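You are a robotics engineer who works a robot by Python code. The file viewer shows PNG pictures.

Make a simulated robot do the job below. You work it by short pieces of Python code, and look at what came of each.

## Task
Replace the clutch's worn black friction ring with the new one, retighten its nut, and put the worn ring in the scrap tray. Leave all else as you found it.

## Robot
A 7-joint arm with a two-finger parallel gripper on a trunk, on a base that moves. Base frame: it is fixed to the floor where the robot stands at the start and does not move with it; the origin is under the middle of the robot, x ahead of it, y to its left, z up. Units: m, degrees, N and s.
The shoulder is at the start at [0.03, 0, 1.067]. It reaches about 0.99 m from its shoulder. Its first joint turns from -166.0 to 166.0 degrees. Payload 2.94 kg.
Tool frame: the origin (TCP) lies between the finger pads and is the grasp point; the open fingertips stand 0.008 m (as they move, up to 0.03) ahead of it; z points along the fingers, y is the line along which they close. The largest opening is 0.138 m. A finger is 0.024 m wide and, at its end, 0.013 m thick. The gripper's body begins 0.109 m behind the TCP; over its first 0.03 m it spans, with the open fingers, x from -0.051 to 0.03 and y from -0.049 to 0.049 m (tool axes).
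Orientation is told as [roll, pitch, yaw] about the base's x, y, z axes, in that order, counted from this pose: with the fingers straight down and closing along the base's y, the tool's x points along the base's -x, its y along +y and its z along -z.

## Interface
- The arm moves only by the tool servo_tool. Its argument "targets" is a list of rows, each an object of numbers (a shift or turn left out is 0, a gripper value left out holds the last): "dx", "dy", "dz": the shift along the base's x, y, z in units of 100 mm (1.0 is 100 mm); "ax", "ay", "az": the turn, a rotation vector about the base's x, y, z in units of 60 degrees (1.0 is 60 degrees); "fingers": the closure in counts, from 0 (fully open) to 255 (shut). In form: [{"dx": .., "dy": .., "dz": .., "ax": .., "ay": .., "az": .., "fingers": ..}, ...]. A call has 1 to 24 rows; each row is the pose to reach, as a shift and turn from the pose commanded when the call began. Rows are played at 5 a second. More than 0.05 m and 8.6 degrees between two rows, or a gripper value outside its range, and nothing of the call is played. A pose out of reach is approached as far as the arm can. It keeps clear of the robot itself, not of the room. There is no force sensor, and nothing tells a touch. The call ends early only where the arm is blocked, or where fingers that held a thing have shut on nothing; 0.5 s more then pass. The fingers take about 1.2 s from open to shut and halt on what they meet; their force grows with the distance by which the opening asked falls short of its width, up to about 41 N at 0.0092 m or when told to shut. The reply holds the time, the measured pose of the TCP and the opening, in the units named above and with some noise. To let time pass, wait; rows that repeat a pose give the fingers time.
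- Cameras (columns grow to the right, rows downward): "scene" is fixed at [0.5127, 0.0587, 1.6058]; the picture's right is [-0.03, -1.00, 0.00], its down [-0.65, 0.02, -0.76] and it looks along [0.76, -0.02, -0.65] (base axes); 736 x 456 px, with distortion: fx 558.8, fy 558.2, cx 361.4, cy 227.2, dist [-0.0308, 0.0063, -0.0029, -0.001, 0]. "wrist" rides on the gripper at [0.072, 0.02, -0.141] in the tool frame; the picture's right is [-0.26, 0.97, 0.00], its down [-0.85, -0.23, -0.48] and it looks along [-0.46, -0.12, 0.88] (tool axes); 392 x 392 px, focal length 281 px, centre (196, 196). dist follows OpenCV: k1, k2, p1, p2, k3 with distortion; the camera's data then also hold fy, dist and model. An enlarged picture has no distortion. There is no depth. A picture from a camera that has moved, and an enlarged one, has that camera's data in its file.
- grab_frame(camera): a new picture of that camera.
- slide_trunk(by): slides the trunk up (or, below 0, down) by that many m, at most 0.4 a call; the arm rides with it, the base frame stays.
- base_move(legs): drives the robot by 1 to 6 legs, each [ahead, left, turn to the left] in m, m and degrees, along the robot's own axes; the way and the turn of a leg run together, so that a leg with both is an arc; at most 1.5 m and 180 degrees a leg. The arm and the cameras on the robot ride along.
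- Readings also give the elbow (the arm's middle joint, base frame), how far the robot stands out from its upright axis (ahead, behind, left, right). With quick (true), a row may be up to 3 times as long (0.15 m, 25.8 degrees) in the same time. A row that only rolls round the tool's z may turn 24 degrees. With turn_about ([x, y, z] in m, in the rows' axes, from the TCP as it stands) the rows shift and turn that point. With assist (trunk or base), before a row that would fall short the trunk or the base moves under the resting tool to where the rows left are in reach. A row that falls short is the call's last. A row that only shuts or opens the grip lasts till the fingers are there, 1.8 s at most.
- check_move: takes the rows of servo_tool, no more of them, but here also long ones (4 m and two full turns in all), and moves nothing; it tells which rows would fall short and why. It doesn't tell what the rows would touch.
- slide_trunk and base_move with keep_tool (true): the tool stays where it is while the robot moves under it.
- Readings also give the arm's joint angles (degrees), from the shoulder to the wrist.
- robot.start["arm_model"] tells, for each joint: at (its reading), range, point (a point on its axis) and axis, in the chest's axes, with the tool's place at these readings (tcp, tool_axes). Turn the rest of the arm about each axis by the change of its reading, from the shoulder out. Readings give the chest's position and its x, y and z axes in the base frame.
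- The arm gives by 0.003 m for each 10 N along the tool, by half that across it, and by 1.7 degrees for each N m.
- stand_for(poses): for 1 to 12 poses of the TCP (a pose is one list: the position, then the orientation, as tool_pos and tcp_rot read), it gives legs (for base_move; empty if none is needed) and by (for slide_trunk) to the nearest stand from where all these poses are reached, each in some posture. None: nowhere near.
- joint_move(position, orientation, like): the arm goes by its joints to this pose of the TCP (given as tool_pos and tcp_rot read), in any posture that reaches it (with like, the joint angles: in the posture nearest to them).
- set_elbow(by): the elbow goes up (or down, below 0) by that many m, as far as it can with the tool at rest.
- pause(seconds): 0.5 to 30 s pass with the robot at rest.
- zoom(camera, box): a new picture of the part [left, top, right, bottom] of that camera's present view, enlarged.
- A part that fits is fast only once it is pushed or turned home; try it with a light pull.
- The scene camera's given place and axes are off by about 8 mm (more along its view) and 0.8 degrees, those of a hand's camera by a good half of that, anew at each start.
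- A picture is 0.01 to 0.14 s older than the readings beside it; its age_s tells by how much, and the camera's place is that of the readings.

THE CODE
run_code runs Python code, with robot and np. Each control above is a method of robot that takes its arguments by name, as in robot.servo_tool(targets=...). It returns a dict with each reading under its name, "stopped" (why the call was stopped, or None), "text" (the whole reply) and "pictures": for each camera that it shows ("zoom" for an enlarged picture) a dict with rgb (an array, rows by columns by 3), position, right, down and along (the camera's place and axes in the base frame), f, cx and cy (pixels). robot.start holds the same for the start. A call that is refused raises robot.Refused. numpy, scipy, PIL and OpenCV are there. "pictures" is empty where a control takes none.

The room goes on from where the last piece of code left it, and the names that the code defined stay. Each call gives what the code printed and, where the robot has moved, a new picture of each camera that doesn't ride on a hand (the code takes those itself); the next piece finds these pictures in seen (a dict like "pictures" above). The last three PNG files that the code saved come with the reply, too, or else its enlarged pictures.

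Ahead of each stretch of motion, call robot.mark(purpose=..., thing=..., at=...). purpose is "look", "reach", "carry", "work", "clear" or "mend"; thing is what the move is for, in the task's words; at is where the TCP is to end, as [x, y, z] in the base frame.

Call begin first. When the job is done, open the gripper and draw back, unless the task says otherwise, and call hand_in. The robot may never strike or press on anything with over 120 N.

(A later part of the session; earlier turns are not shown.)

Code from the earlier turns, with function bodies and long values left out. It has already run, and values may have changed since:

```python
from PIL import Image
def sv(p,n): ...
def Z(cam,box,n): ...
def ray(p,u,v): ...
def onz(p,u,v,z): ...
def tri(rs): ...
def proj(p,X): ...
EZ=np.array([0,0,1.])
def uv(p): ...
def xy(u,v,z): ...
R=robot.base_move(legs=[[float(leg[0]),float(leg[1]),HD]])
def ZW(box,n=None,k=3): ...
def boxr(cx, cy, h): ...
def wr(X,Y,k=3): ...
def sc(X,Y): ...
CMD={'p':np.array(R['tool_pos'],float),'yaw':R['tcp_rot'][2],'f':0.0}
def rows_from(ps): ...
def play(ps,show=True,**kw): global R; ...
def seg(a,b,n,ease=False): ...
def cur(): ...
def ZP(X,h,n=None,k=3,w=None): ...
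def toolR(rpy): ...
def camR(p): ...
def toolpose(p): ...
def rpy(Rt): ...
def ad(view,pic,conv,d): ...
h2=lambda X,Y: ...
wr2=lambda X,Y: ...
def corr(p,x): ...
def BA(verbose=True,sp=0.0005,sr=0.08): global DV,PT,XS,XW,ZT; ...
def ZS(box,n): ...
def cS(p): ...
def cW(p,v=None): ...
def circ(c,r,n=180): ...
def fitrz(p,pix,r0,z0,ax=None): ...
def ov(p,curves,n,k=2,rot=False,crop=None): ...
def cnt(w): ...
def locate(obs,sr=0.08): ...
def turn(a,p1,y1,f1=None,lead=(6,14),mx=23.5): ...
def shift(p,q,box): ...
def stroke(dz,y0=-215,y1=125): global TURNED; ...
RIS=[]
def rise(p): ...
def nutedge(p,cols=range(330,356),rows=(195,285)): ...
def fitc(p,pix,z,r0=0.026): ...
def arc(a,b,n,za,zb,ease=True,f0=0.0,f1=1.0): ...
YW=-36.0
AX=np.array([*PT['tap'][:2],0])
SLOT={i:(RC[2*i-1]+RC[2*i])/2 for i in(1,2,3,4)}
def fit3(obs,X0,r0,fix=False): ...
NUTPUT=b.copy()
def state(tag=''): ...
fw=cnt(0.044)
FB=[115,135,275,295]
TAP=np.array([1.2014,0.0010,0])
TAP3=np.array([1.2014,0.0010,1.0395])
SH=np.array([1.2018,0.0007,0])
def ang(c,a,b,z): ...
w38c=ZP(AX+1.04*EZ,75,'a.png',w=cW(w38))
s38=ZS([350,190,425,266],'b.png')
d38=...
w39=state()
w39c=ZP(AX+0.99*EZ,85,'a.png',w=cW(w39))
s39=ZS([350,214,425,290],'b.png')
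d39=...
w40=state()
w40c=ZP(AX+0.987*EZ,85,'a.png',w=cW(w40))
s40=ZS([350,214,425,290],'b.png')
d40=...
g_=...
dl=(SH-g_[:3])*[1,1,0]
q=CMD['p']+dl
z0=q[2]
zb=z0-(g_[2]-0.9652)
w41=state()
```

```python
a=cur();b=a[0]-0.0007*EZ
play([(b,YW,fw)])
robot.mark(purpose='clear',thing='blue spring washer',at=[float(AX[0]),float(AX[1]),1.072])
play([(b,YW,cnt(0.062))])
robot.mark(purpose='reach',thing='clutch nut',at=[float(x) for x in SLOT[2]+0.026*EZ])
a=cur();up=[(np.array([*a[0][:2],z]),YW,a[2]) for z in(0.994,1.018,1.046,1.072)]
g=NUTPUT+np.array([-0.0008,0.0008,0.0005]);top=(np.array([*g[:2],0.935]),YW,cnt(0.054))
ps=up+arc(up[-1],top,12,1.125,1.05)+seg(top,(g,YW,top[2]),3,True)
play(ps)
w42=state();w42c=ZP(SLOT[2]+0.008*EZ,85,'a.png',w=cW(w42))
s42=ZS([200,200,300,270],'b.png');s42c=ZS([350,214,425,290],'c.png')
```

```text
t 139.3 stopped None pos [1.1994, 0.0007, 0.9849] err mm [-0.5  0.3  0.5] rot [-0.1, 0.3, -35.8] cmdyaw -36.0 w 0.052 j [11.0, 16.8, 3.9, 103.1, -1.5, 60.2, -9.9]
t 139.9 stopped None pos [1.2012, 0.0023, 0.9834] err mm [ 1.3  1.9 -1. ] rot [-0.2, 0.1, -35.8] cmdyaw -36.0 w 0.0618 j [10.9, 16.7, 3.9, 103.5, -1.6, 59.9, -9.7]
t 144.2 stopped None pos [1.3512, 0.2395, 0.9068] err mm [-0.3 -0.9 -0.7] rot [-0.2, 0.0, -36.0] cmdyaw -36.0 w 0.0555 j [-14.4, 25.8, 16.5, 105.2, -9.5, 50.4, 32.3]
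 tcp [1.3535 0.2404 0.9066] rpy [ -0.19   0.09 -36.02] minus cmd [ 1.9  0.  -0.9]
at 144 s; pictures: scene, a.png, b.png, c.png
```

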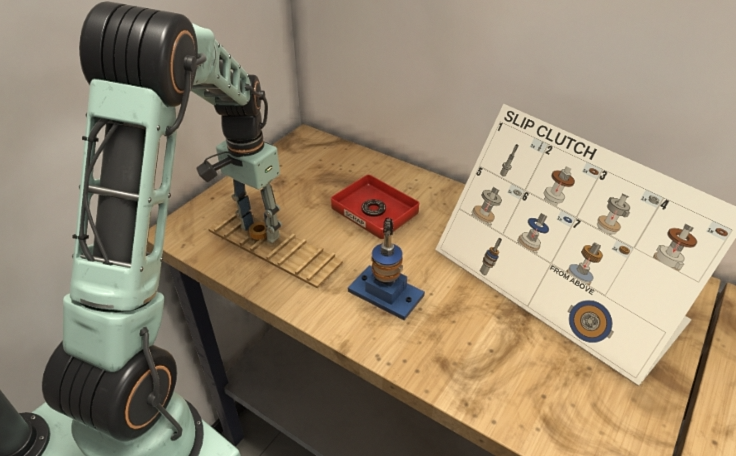

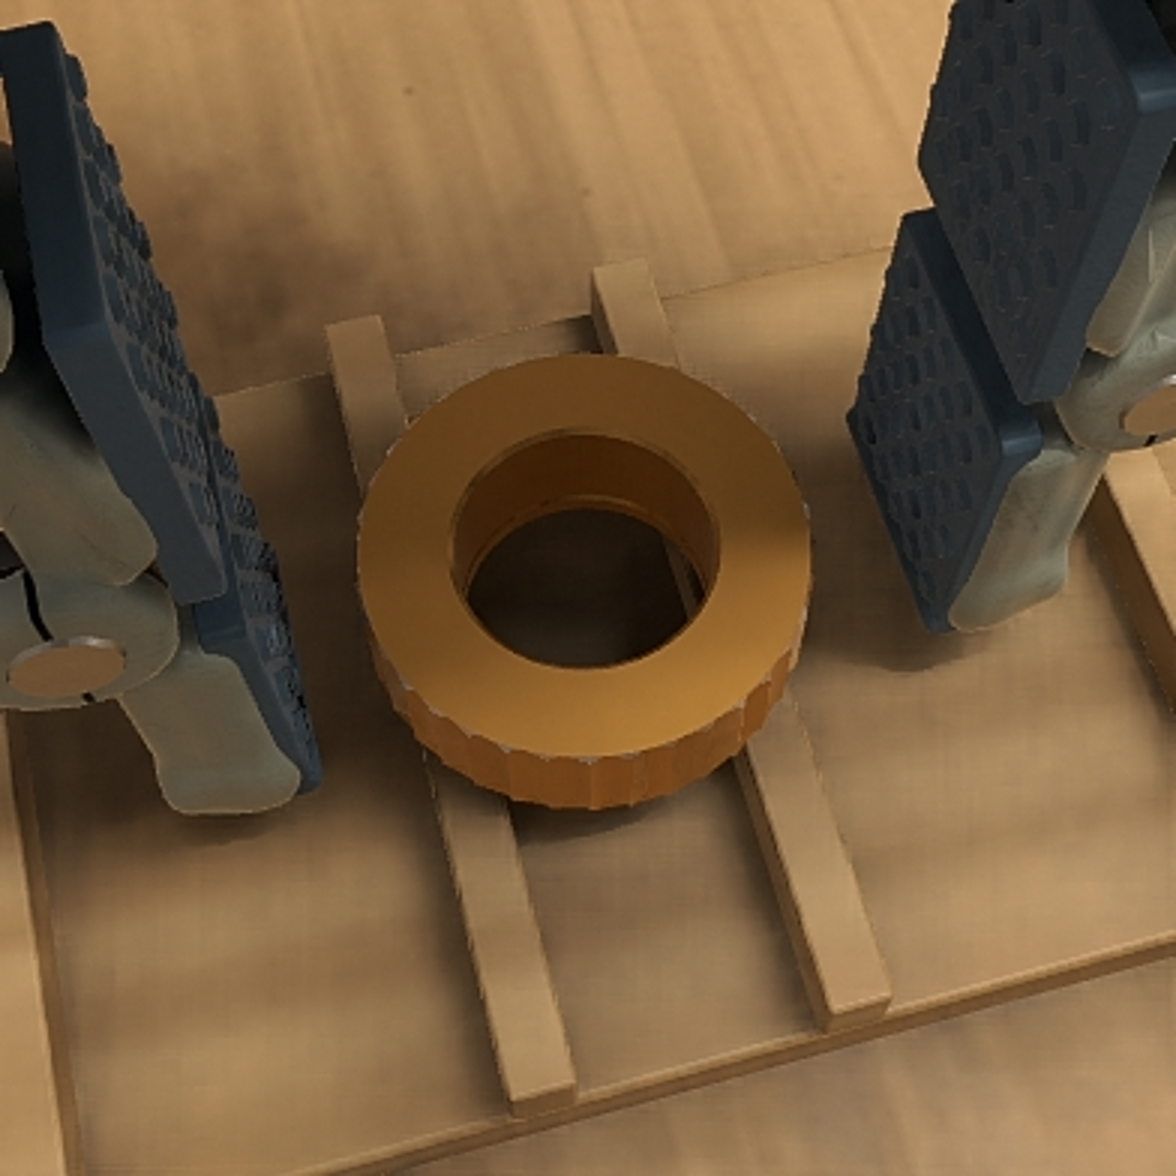

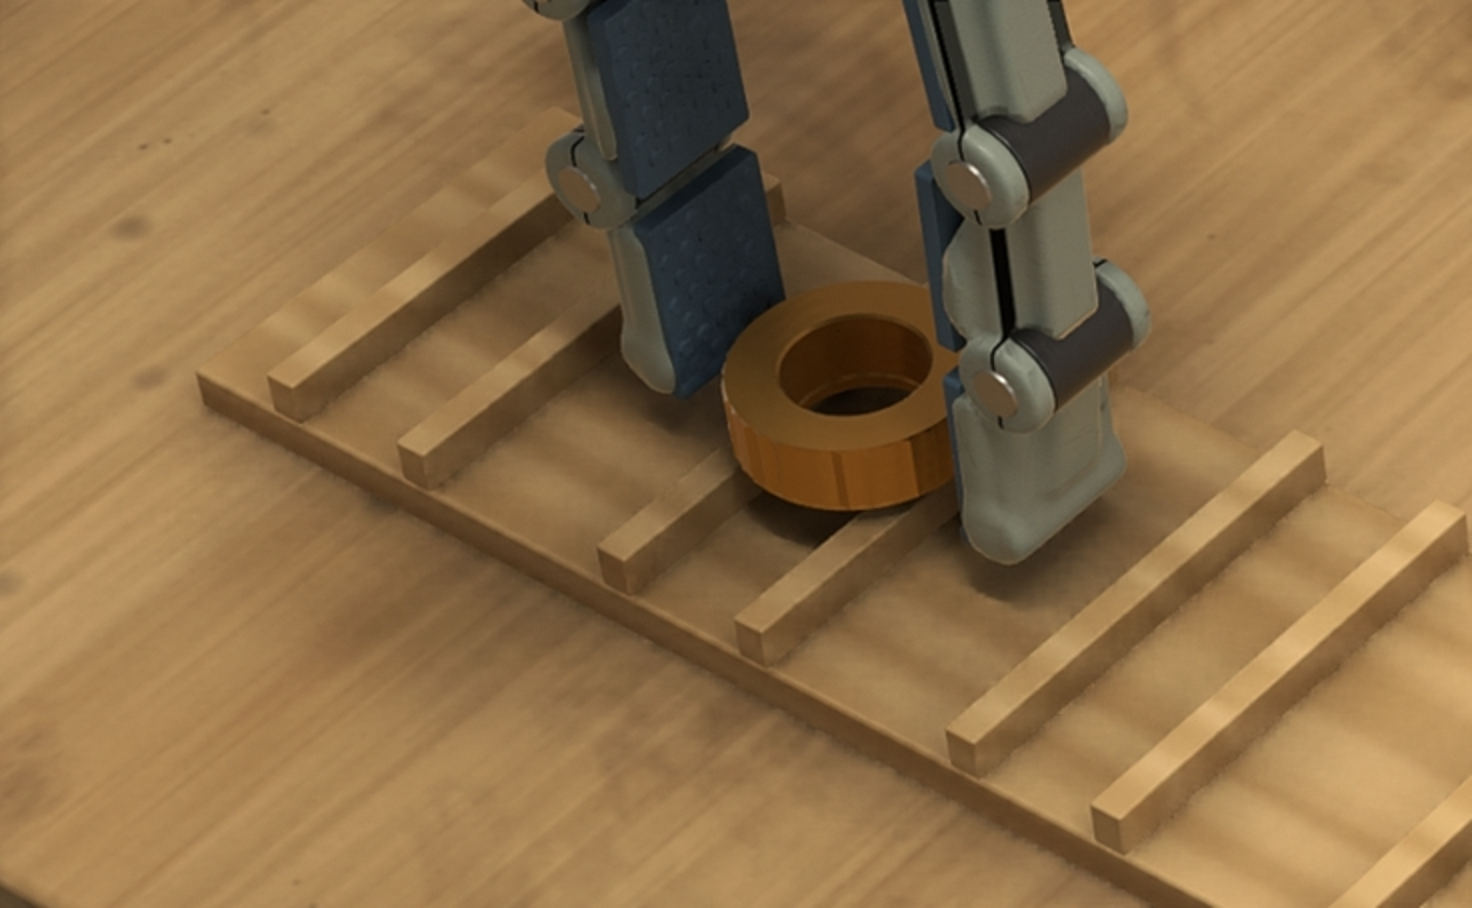

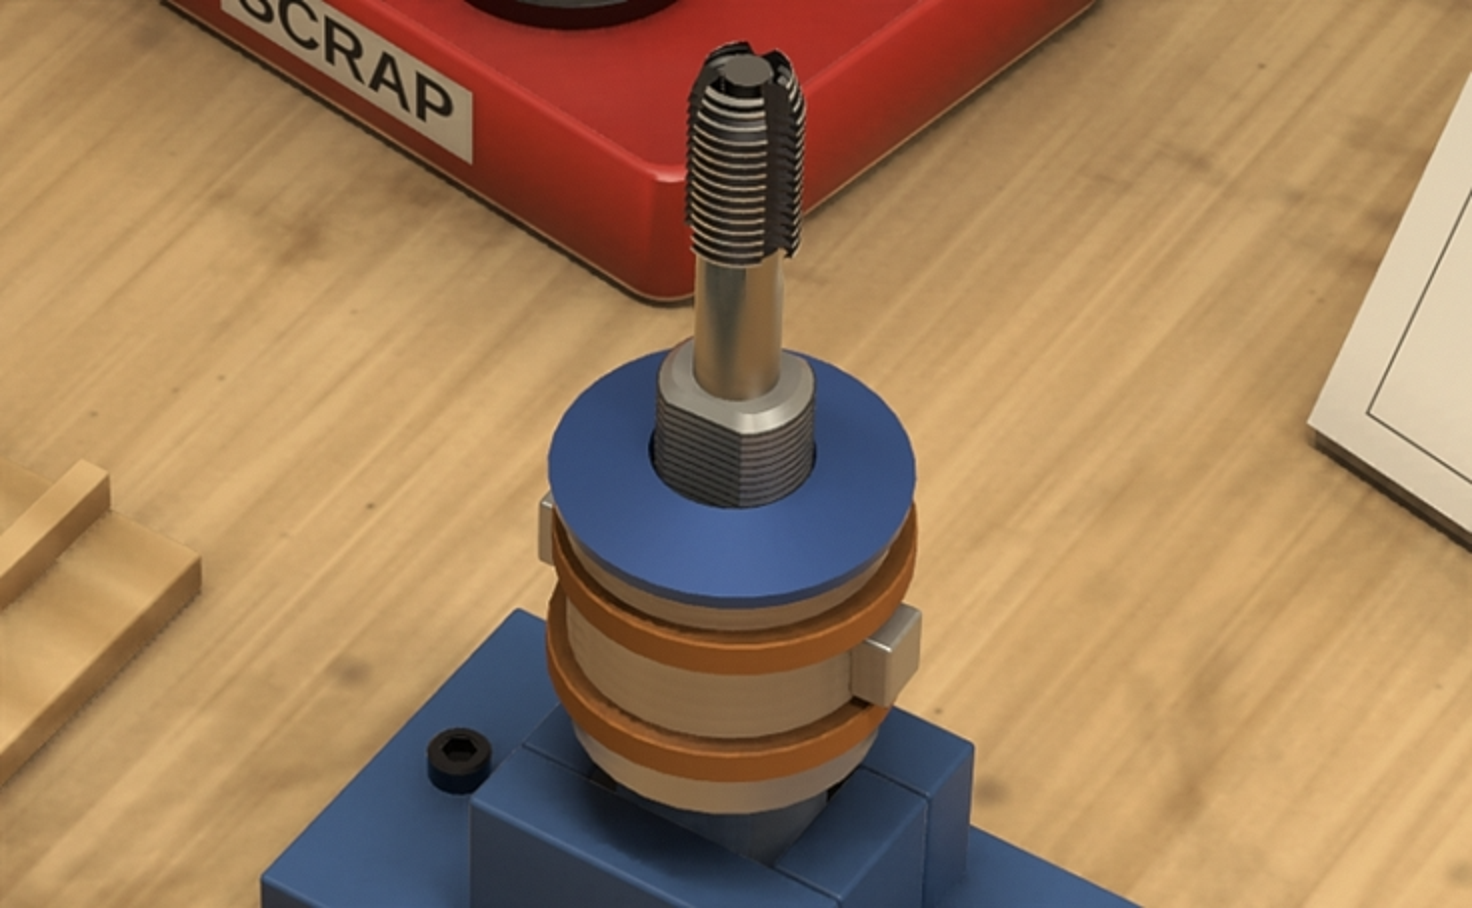

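```python
d42=locate([(w42c,'r3FL',wr(511,1101)),(w42c,'r3FR',wr(576,1084)),(w42c,'r4FL',wr(832,1012)),(w42c,'r4FR',wr(891,997)),(w42c,'r4BL',wr(594,268)),(w42c,'r4BR',wr(646,257)),(w42c,'r3BL',wr(325,326)),(w42c,'r3BR',wr(381,315))])
g_=fit3([(corr(corr(w42c,d42),XW),[wr(*q) for q in[(357,557),(812,552),(585,759),(585,352)]]),(cS(s42),[h2(*q) for q in[(722,382),(875,280),(838,452)]])],SLOT[2]+0.012*EZ,0.02)
tp=toolpose(corr(w42c,d42))[0];dl=g_[:3]+0.0138*EZ-tp;print(dl*1000);assert np.linalg.norm(dl)<0.005
g=CMD['p']+dl*0.9
play([(g,YW,cnt(0.054)),(g,YW,cnt(0.048)),(g,YW,205)])
assert 0.036<R['grip_width']<0.042
robot.mark(purpose='carry',thing='clutch nut',at=[float(AX[0]),float(AX[1]),1.003])
OFF=np.array([0.0023,0.0007,-0.0014])
a=cur();up=[(a[0]+0.006*EZ,YW,205),(a[0]+0.024*EZ,YW,205)]
top=(TAP+1.073*EZ-OFF,125,205)
ps=up+arc(up[-1],top,20,1.07,1.145)
ck=robot.check_move(targets=rows_from(ps))['text'];print(ck);assert 'every row' in ck
print([np.round(uv(p[0]),3) for p in ps[13:]])
play(ps)
w43=state();w43c=ZP(AX+1.03*EZ,90,'a.png',w=cW(w43));w43f=ZW(FB)
s43=ZS([350,190,425,266],'b.png')
```

```text
located tcp [1.353  0.2397 0.9074] [ -0.2    0.07 -36.06] minus cmd [ 1.48 -0.65 -0.06] minus axis [151.1  239.19] res [ 0.7 -0.1  0.4 -0.3  0.6 -0.4 -1.2  0.1  1.2  0.5  0.8 -0.1 -1.9  0.3
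 -0.6  0.1]
circle [1.3527 0.2415 0.8957 0.0198] uv [0.9402 1.0021 0.8957] [-0.12 -0.1  -0.01  0.07  0.08  0.03  0.05]
[-0.2762  1.8255  2.0898]
t 145.5 stopped None pos [1.3498, 0.2417, 0.9084] err mm [-1.5 -0.3 -1. ] rot [-0.3, 0.0, -36.0] cmdyaw -36.0 w 0.0387 j [-14.6, 25.5, 16.6, 105.4, -9.5, 50.6, 32.6]
every row is in reach
[array([0.952, 0.835, 1.09 ]), array([0.954, 0.81 , 1.096]), array([0.956, 0.788, 1.1  ]), array([0.957, 0.768, 1.101]), array([0.959, 0.75 , 1.101]), array([0.96 , 0.736, 1.097]), array([0.961, 0.725, 1.092]), array([0.961, 0.719, 1.084]), array([0.961, 0.717, 1.074])]
t 150.4 stopped None pos [1.1993, -0.0017, 1.0729] err mm [ 0.2 -2.  -1.5] rot [0.2, -0.1, 124.8] cmdyaw 125.0 w 0.0387 j [31.5, 14.0, 28.3, 93.6, -7.1, 74.2, -166.1]
 tcp [ 1.2022 -0.001   1.0728] rpy [  0.17  -0.03 124.91] minus cmd [ 3.1 -1.3 -1.6]
at 150 s; pictures: scene, a.png, b.png
```

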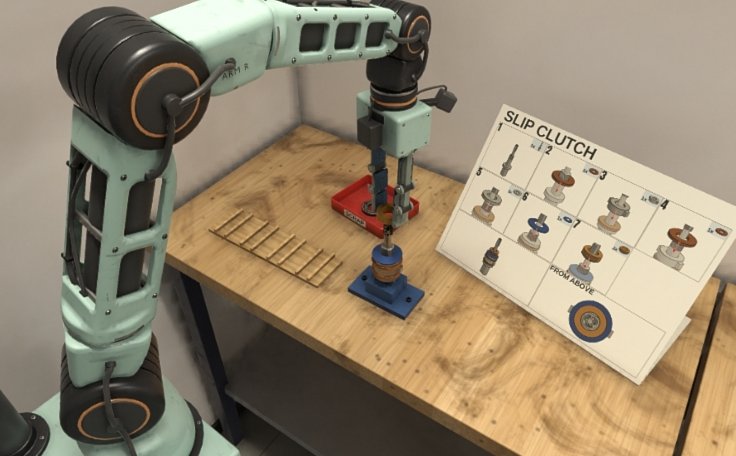

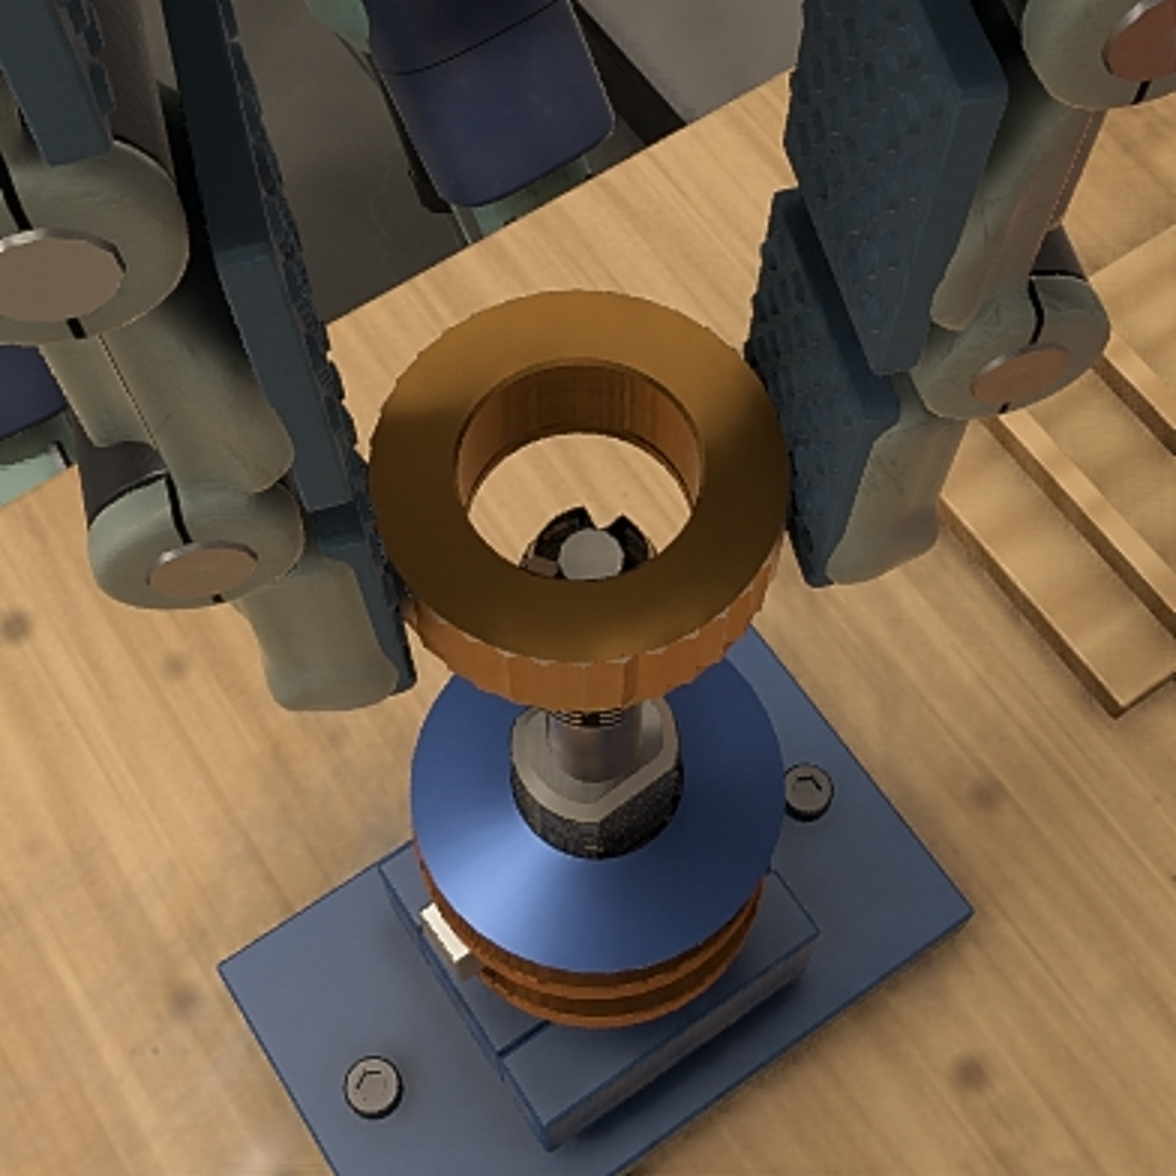

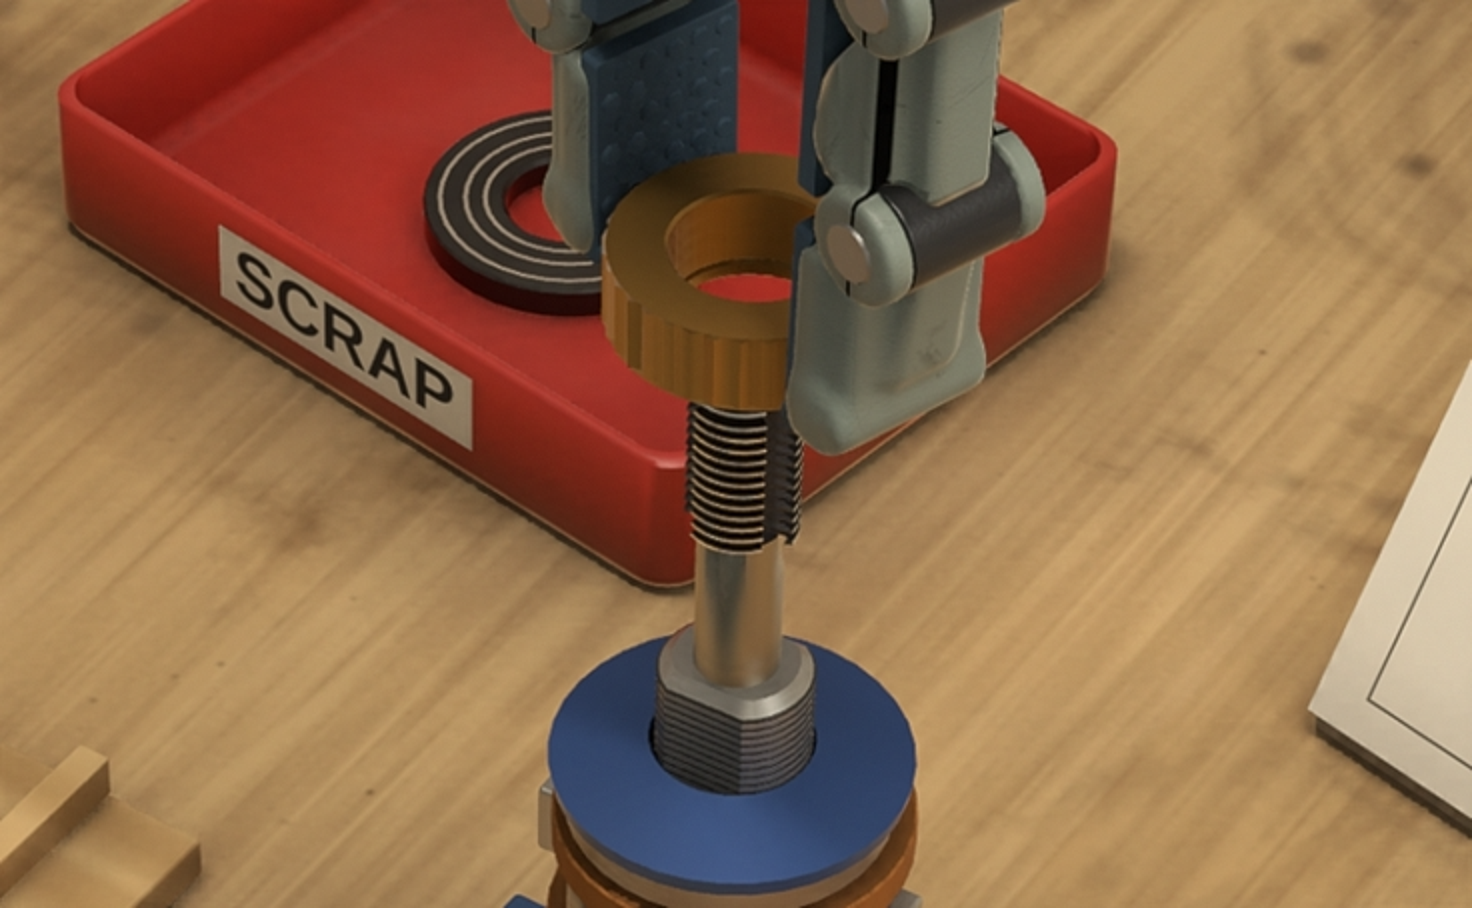

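```python
d43=locate([(w43c,'boltR',wr(373,1084)),(w43c,'boltL',wr(808,787)),(w43c,'bFR',wr(217,967)),(w43c,'bBL',wr(974,911)),(w43c,TAP3,wr(591,555))])
g_=fit3([(corr(corr(w43c,d43),XW),[wr(*q) for q in[(369,480),(791,478),(580,663),(580,289)]]),(cS(s43),[h2(*q) for q in[(603,245),(755,153),(752,340)]])],AX+1.057*EZ,0.02)
NOFF=g_[:3]-toolpose(corr(w43c,d43))[0];print(NOFF*1000)
dl=(np.array([1.2017,0.0008,0])-g_[:3])*[1,1,0];print(dl*1000);assert np.linalg.norm(dl)<0.004
q=CMD['p']+0.6*dl;zb=CMD['p'][2]-(g_[2]-0.9985)
play([(np.array([*q[:2],z]),125,205) for z in(1.070,1.061,1.049,1.036,1.025,zb+0.002,zb)])
w44=state();w44c=ZP(AX+0.99*EZ,100,'a.png',w=cW(w44));s44=ZS([350,214,425,290],'b.png');w44f=ZW(FB)
```

```text
located tcp [ 1.2013 -0.0005  1.0731] [  0.22   0.17 124.89] minus cmd [ 2.16 -0.79 -1.32] minus axis [-0.65 -1.02] res [-0.  -1.6  1.6 -1.7 -1.4  1.1 -0.2 -0.   0.3  2.5]
circle [1.2008 0.0004 1.0593 0.0196] uv [0.9625 0.718  1.0593] [ 0.15 -0.08  0.15 -0.1   0.33 -0.17 -0.28]
[ -0.4541   0.9229 -13.8089]
[ 0.8958  0.3669 -0.    ]
t 152.4 stopped None pos [1.2011, -0.0002, 1.0117] err mm [ 1.5 -0.7 -1.9] rot [0.0, 0.0, 125.1] cmdyaw 125 w 0.0387 j [30.9, 16.7, 27.7, 100.6, -8.6, 64.7, -164.7]
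 tcp [1.2034 0.0004 1.0117] rpy [  0.05   0.29 124.99] minus cmd [ 3.8 -0.2 -1.9]
at 152 s; pictures: scene, a.png, b.png
```

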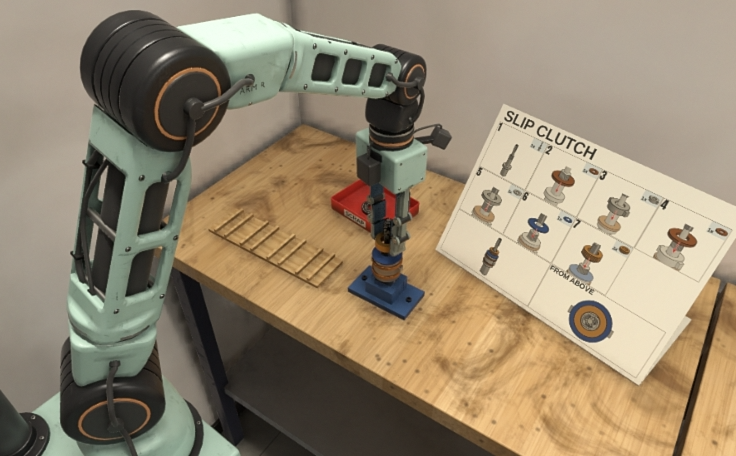

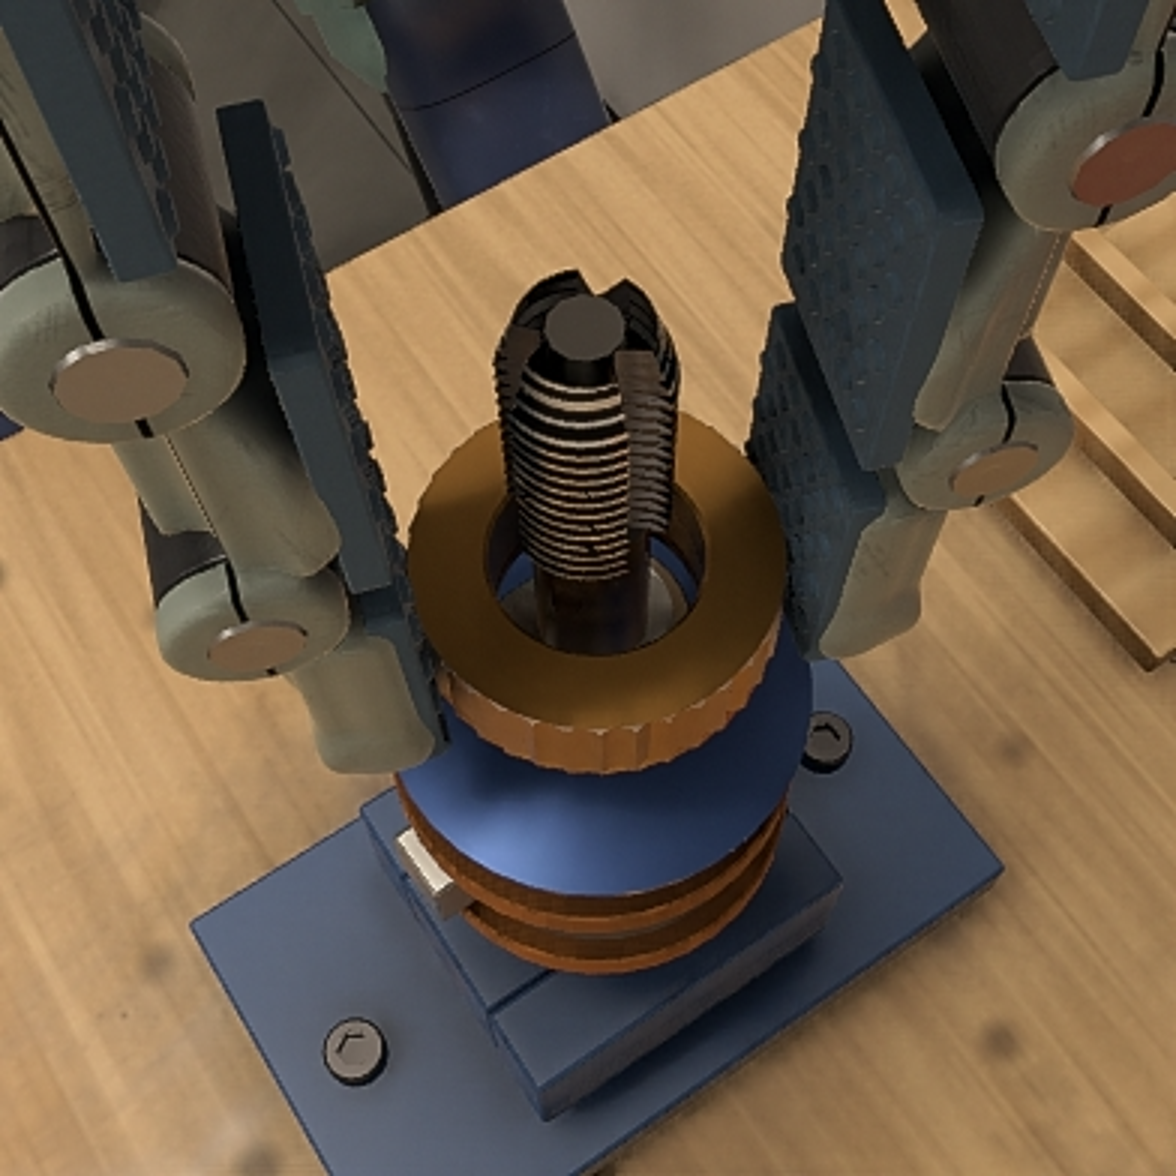

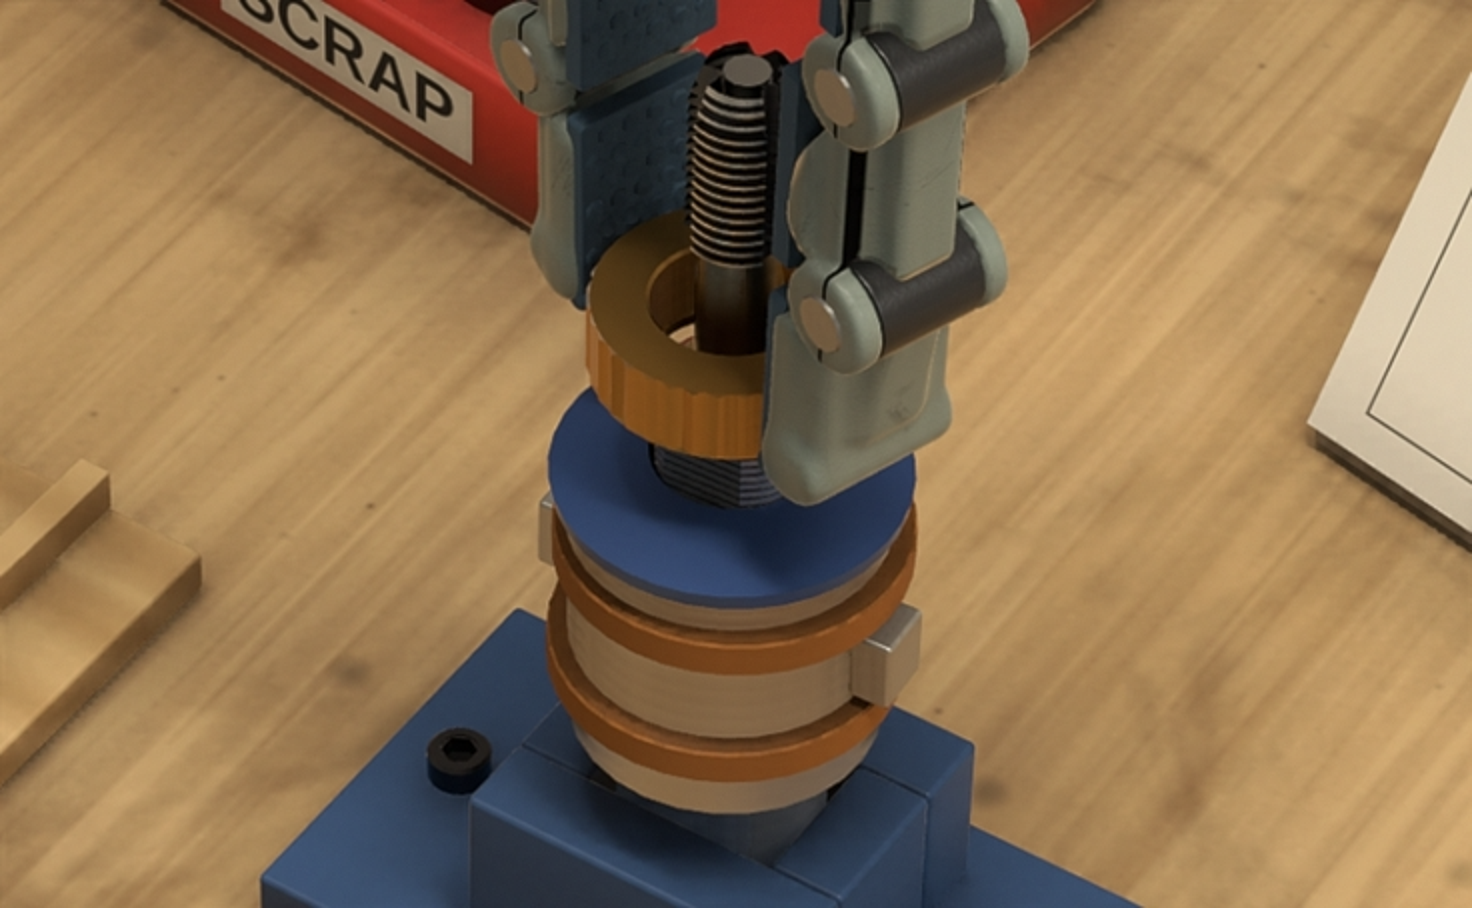

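```python
d44=locate([(w44c,'boltR',wr(355,1048)),(w44c,'boltL',wr(826,738)),(w44c,'bFR',wr(190,925)),(w44c,'bBL',wr(1005,868)),(w44c,TAP3,wr(585,327))])
g_=fit3([(corr(corr(w44c,d44),XW),[wr(*q) for q in[(408,567),(787,565),(597,731),(470,445),(720,440)]]),(cS(s44),[h2(*q) for q in[(587,300),(732,395),(640,226)]])],AX+0.998*EZ,0.02)
r0=rise(s44)
dl=(SH-g_[:3])*[1,1,0];print(dl*1000);assert np.linalg.norm(dl)<0.0025
q=CMD['p']+0.9*dl;z0=q[2];dz=(r0-5.85)/1000+0.0006;print(dz);assert 0.007<dz<0.012
play([(q-z*EZ,125,205) for z in(0.001,0.003,0.0055,dz-0.0015,dz)])
w45=state();w45c=ZP(AX+0.99*EZ,70,'a.png',w=cW(w45));s45=ZS([350,214,425,290],'b.png');w45f=ZW(FB);rise(s45);print(CMD)
```

```text
located tcp [1.2023 0.0012 1.0119] [  0.06   0.39 125.  ] minus cmd [ 2.71  0.66 -1.72] minus axis [0.44 0.65] res [-0.2 -2.   1.2 -0.1 -1.5  1.2  0.4 -0.3  0.3  1.5]
circle [1.202  0.0018 0.9976 0.0195] uv [0.9627 0.7198 0.9976] [ 0.26  0.05 -0.07 -0.16 -0.31  0.38 -0.17  0.01]
low (array([-0.8, -0.6]), 0.93) tap (array([-0.2,  0. ]), 0.96) nut rise 14.5
[-0.2097 -1.1073 -0.    ]
0.00925
t 153.7 stopped None pos [1.2, 0.0004, 1.0034] err mm [ 0.6  0.9 -1. ] rot [0.0, 0.1, 125.1] cmdyaw 125 w 0.0387 j [30.9, 17.1, 27.6, 101.6, -8.8, 63.2, -164.5]
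 tcp [1.202  0.0001 1.004 ] rpy [  0.11   0.25 124.98] minus cmd [ 2.6  0.6 -0.4]
low (array([-1.6, -0.4]), 0.92) tap (array([-4.8,  0.4]), 0.93) nut rise 5.89
{'p': array([ 1.1994, -0.0005,  1.0044]), 'yaw': 125, 'f': 205}
at 154 s; pictures: scene, a.png, b.png
```

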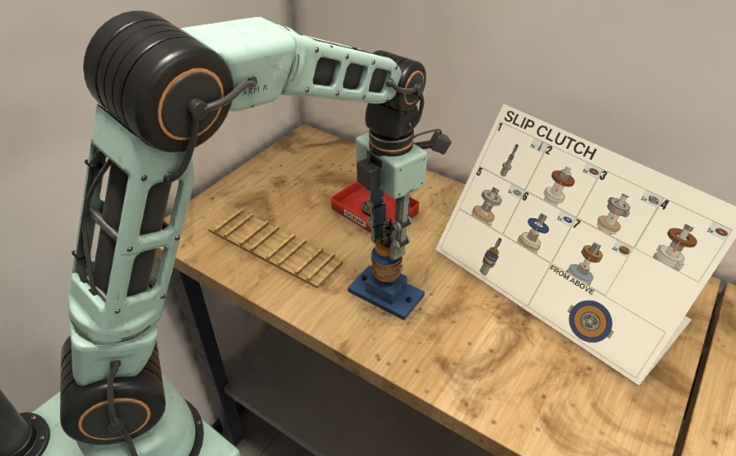

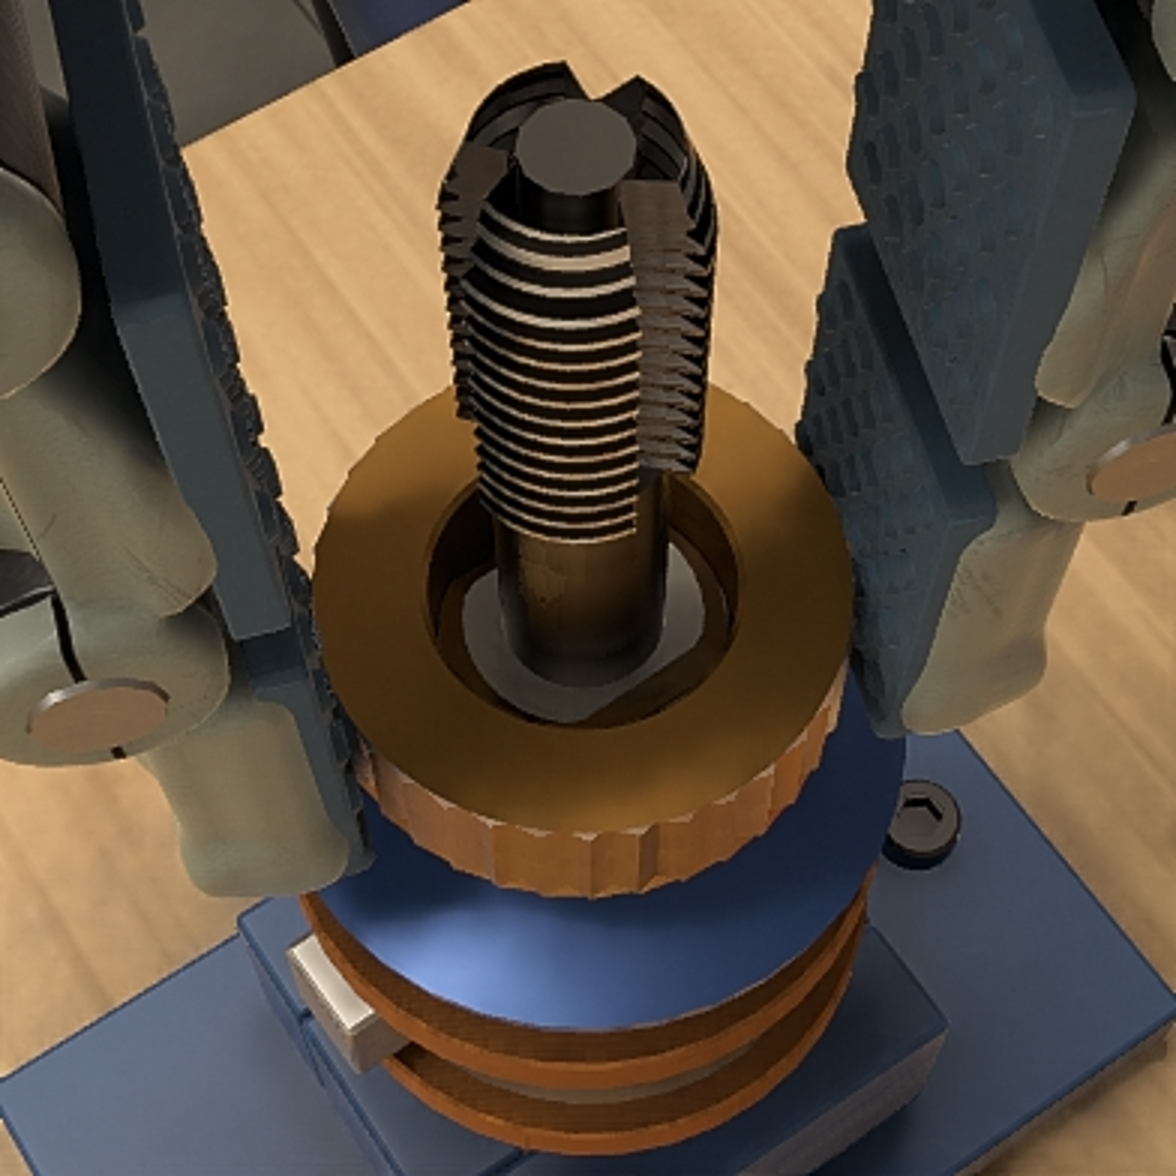

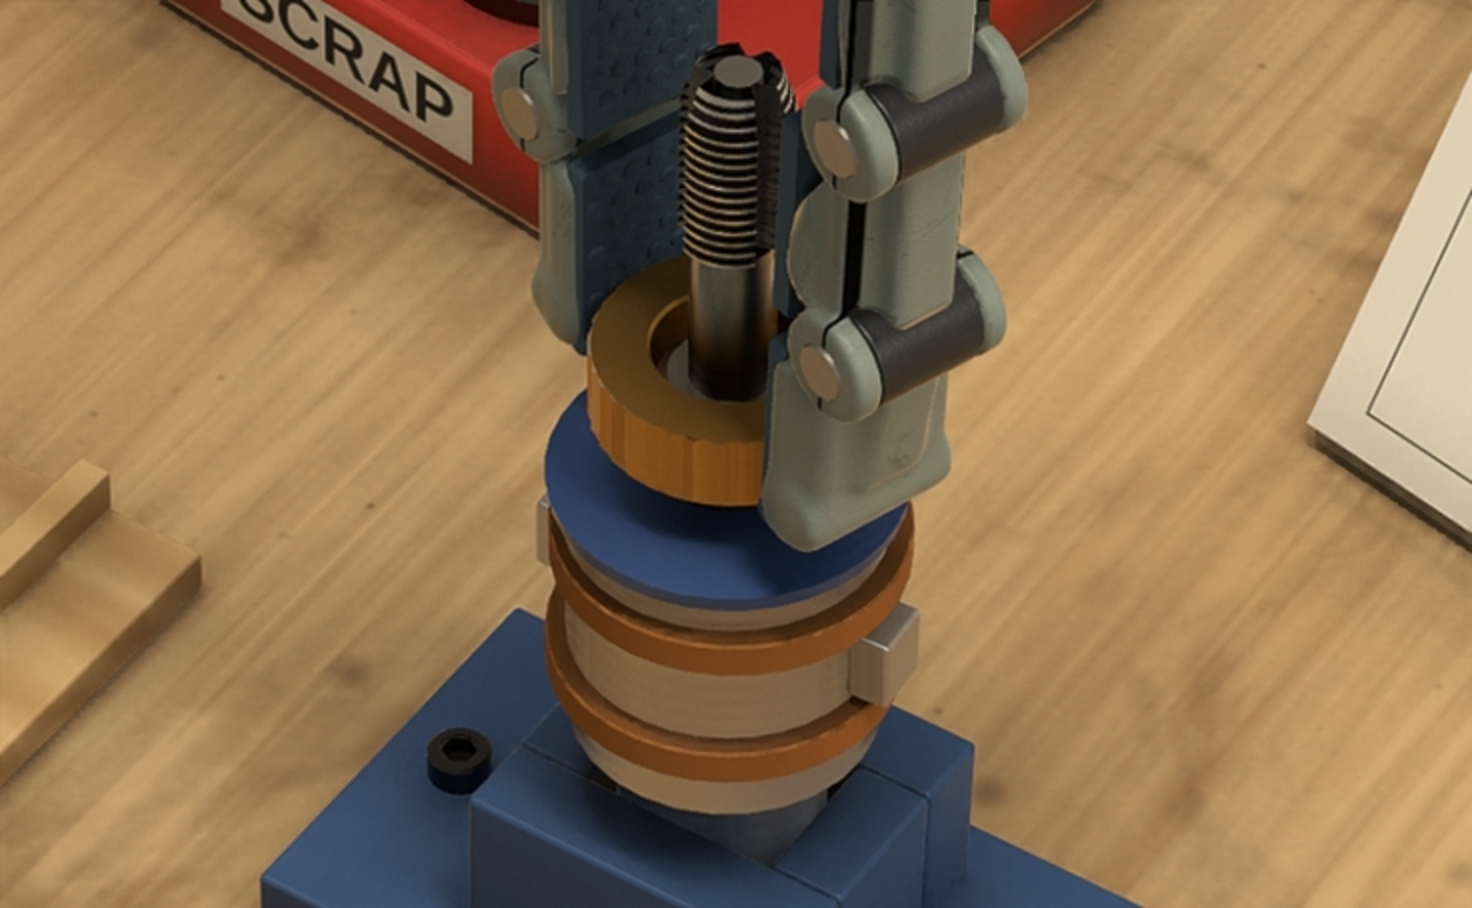

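```python
CEN=np.array([1.1993,0.0004,0])
robot.mark(purpose='work',thing='clutch nut',at=[float(AX[0]),float(AX[1]),0.9975])
z0=CMD['p'][2]-0.0004
ps=turn((CEN+z0*EZ,125,205),CEN+(z0-0.0015)*EZ,-215,lead=(6,12,18))
ps=[(p-0.0012*np.array([np.cos(np.radians(y)),np.sin(np.radians(y)),0]),y,f) for p,y,f in ps]
play(ps)
w46=state();w46c=ZP(AX+0.99*EZ,70,'a.png',w=cW(w46));s46=ZS([350,214,425,290],'b.png');w46f=ZW(FB);rise(s46)
```

```text
t 157.5 stopped None pos [1.2003, -0.0006, 1.0022] err mm [ 0.  -0.3 -0.3] rot [-0.1, 0.1, 144.9] cmdyaw -215.0 w 0.0387 j [-9.2, 16.6, -20.7, 101.5, 6.8, 63.0, 162.1]
 tcp [ 1.203  -0.0015  1.0018] rpy [ -0.19   0.3  144.84] minus cmd [ 2.7 -1.2 -0.7]
low (array([-0.2, -0.2]), 0.93) tap (array([0.4, 0.6]), 0.96) nut rise 4.48
at 157 s; pictures: scene, a.png, b.png
```

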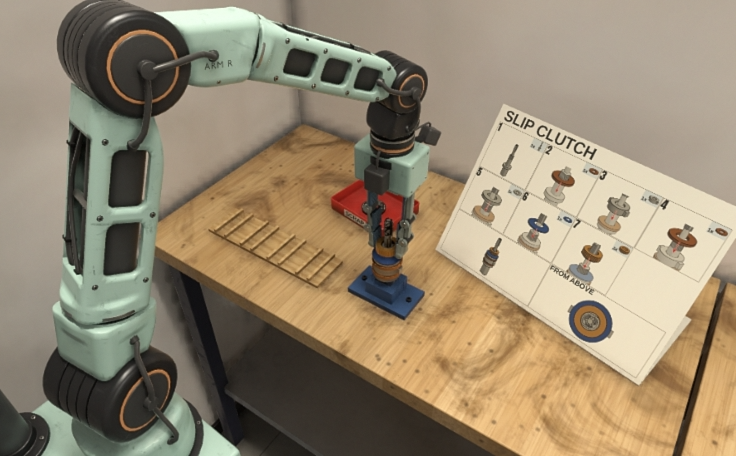

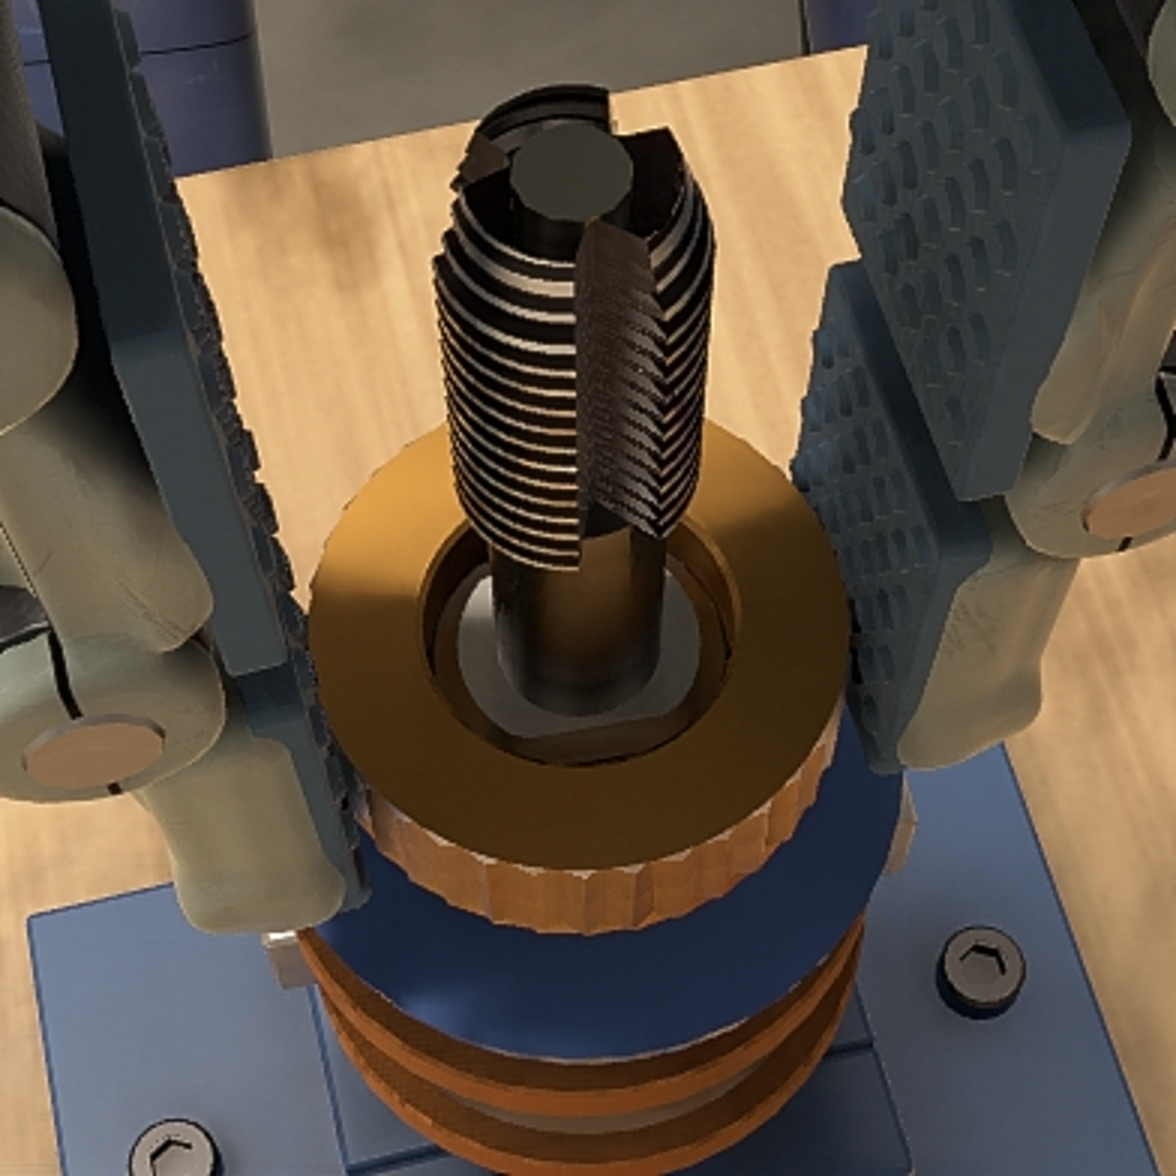

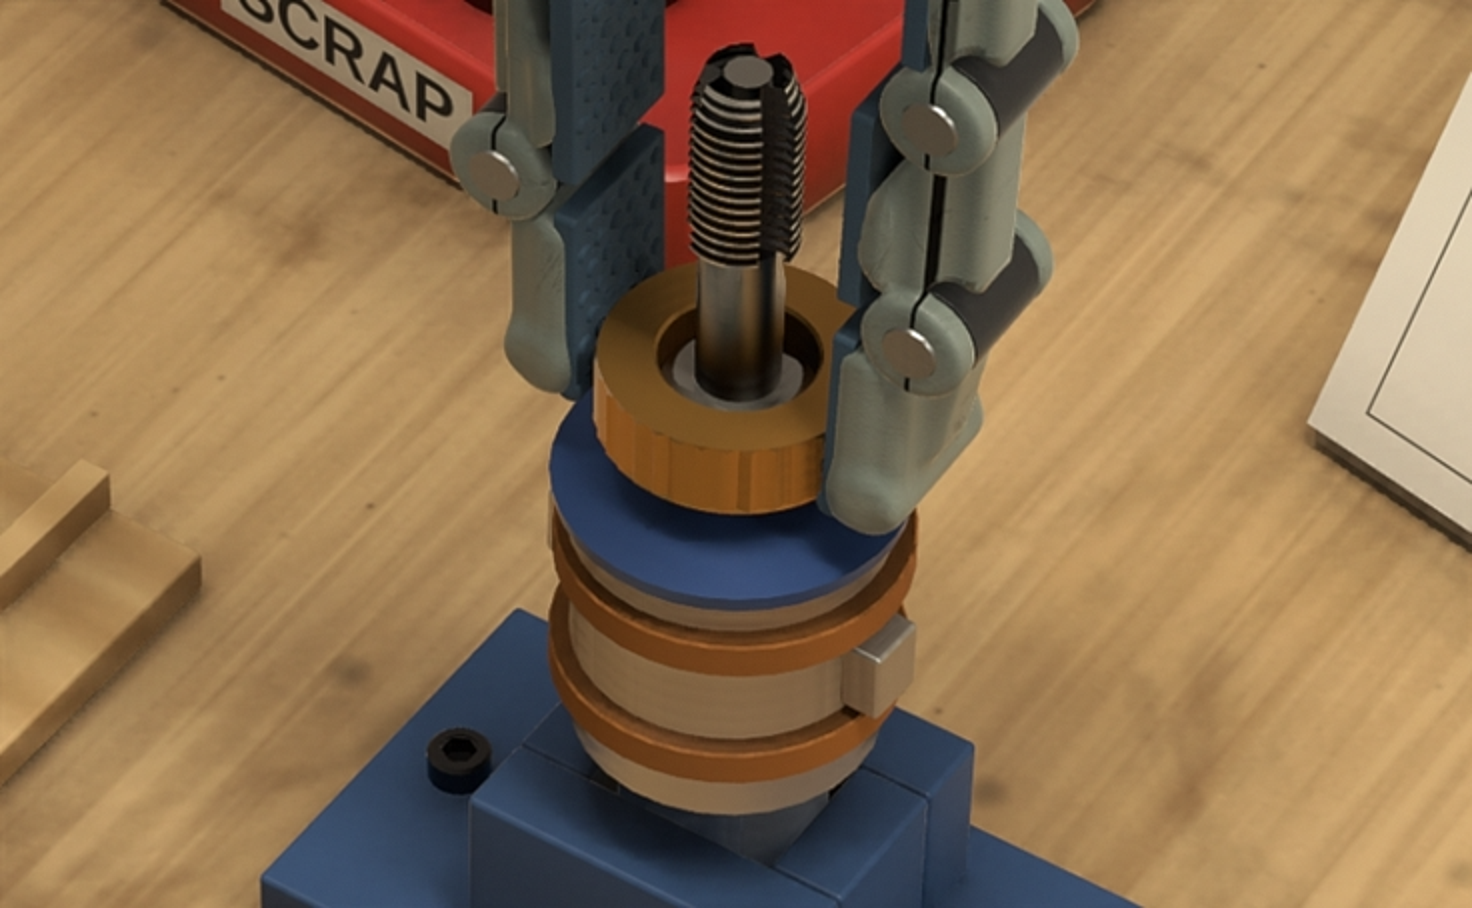

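```python
def rewind(zc,y0=125):
    a=(CMD['p'].copy(),CMD['yaw'],cnt(0.052));p=CEN+zc*EZ
    play([a]+turn(a,p,y0,lead=(14,))+[(p,y0,205)])
    s=ZS([350,214,425,290],None);rise(s)
for i in range(2):
    rewind(0.9982+RIS[-1]/1000)
    fa=ZW(FB)
    play(turn(cur(),CMD['p']-0.0016*EZ,-215,lead=(12,)))
    fb=ZW(FB);s47=ZS([350,214,425,290],'b.png');rise(s47);print('slip',shift(fa,fb,(150,35,260,80)))
    if not(1.1<RIS[-2]-RIS[-1]<1.75) or R['stopped']: break
Image.fromarray(np.hstack([fb['rgb'],fa['rgb']])).rotate(180).resize((1568,784),Image.BICUBIC).save('a.png')
```

```text
t 162.2 stopped None pos [1.1993, 0.0, 1.0022] err mm [ 0.  -0.4 -0.5] rot [0.2, 0.1, 125.3] cmdyaw 125 w 0.0396 j [33.0, 17.4, 30.2, 102.1, -9.9, 63.0, -163.9]
low (array([-0.2, -0.4]), 0.93) tap (array([0., 0.]), 0.96) nut rise 4.48
t 165.8 stopped None pos [1.2004, 0.0004, 1.0005] err mm [ 1.1  0.  -0.6] rot [0.2, -0.2, 144.9] cmdyaw -215.0 w 0.0396 j [-10.4, 16.8, -21.8, 101.9, 6.6, 62.7, 162.2]
low (array([-0.4, -1.6]), 0.91) tap (array([ 0.6, -2.2]), 0.95) nut rise 3.15
slip (array([ 14. , -12.2]), 0.42)
t 170.5 stopped None pos [1.1988, 0.0008, 1.0012] err mm [-0.5  0.4 -0.1] rot [0.2, 0.0, 125.2] cmdyaw 125 w 0.0396 j [32.7, 17.5, 29.8, 101.9, -9.8, 63.2, -164.0]
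low (array([1. , 0.4]), 0.93) tap (array([2.6, 1.8]), 0.95) nut rise 3.12
t 174.1 stopped None pos [1.1983, -0.0006, 0.9999] err mm [-1.  -1.   0.2] rot [0.1, 0.0, 145.0] cmdyaw -215.0 w 0.0396 j [-10.7, 16.8, -22.4, 101.9, 6.9, 62.7, 162.0]
low (array([ 0.6, -0.2]), 0.92) tap (array([1.2, 0. ]), 0.97) nut rise 1.71
slip (array([ 14., -14.]), 0.4)
at 174 s; pictures: scene, b.png, a.png
```

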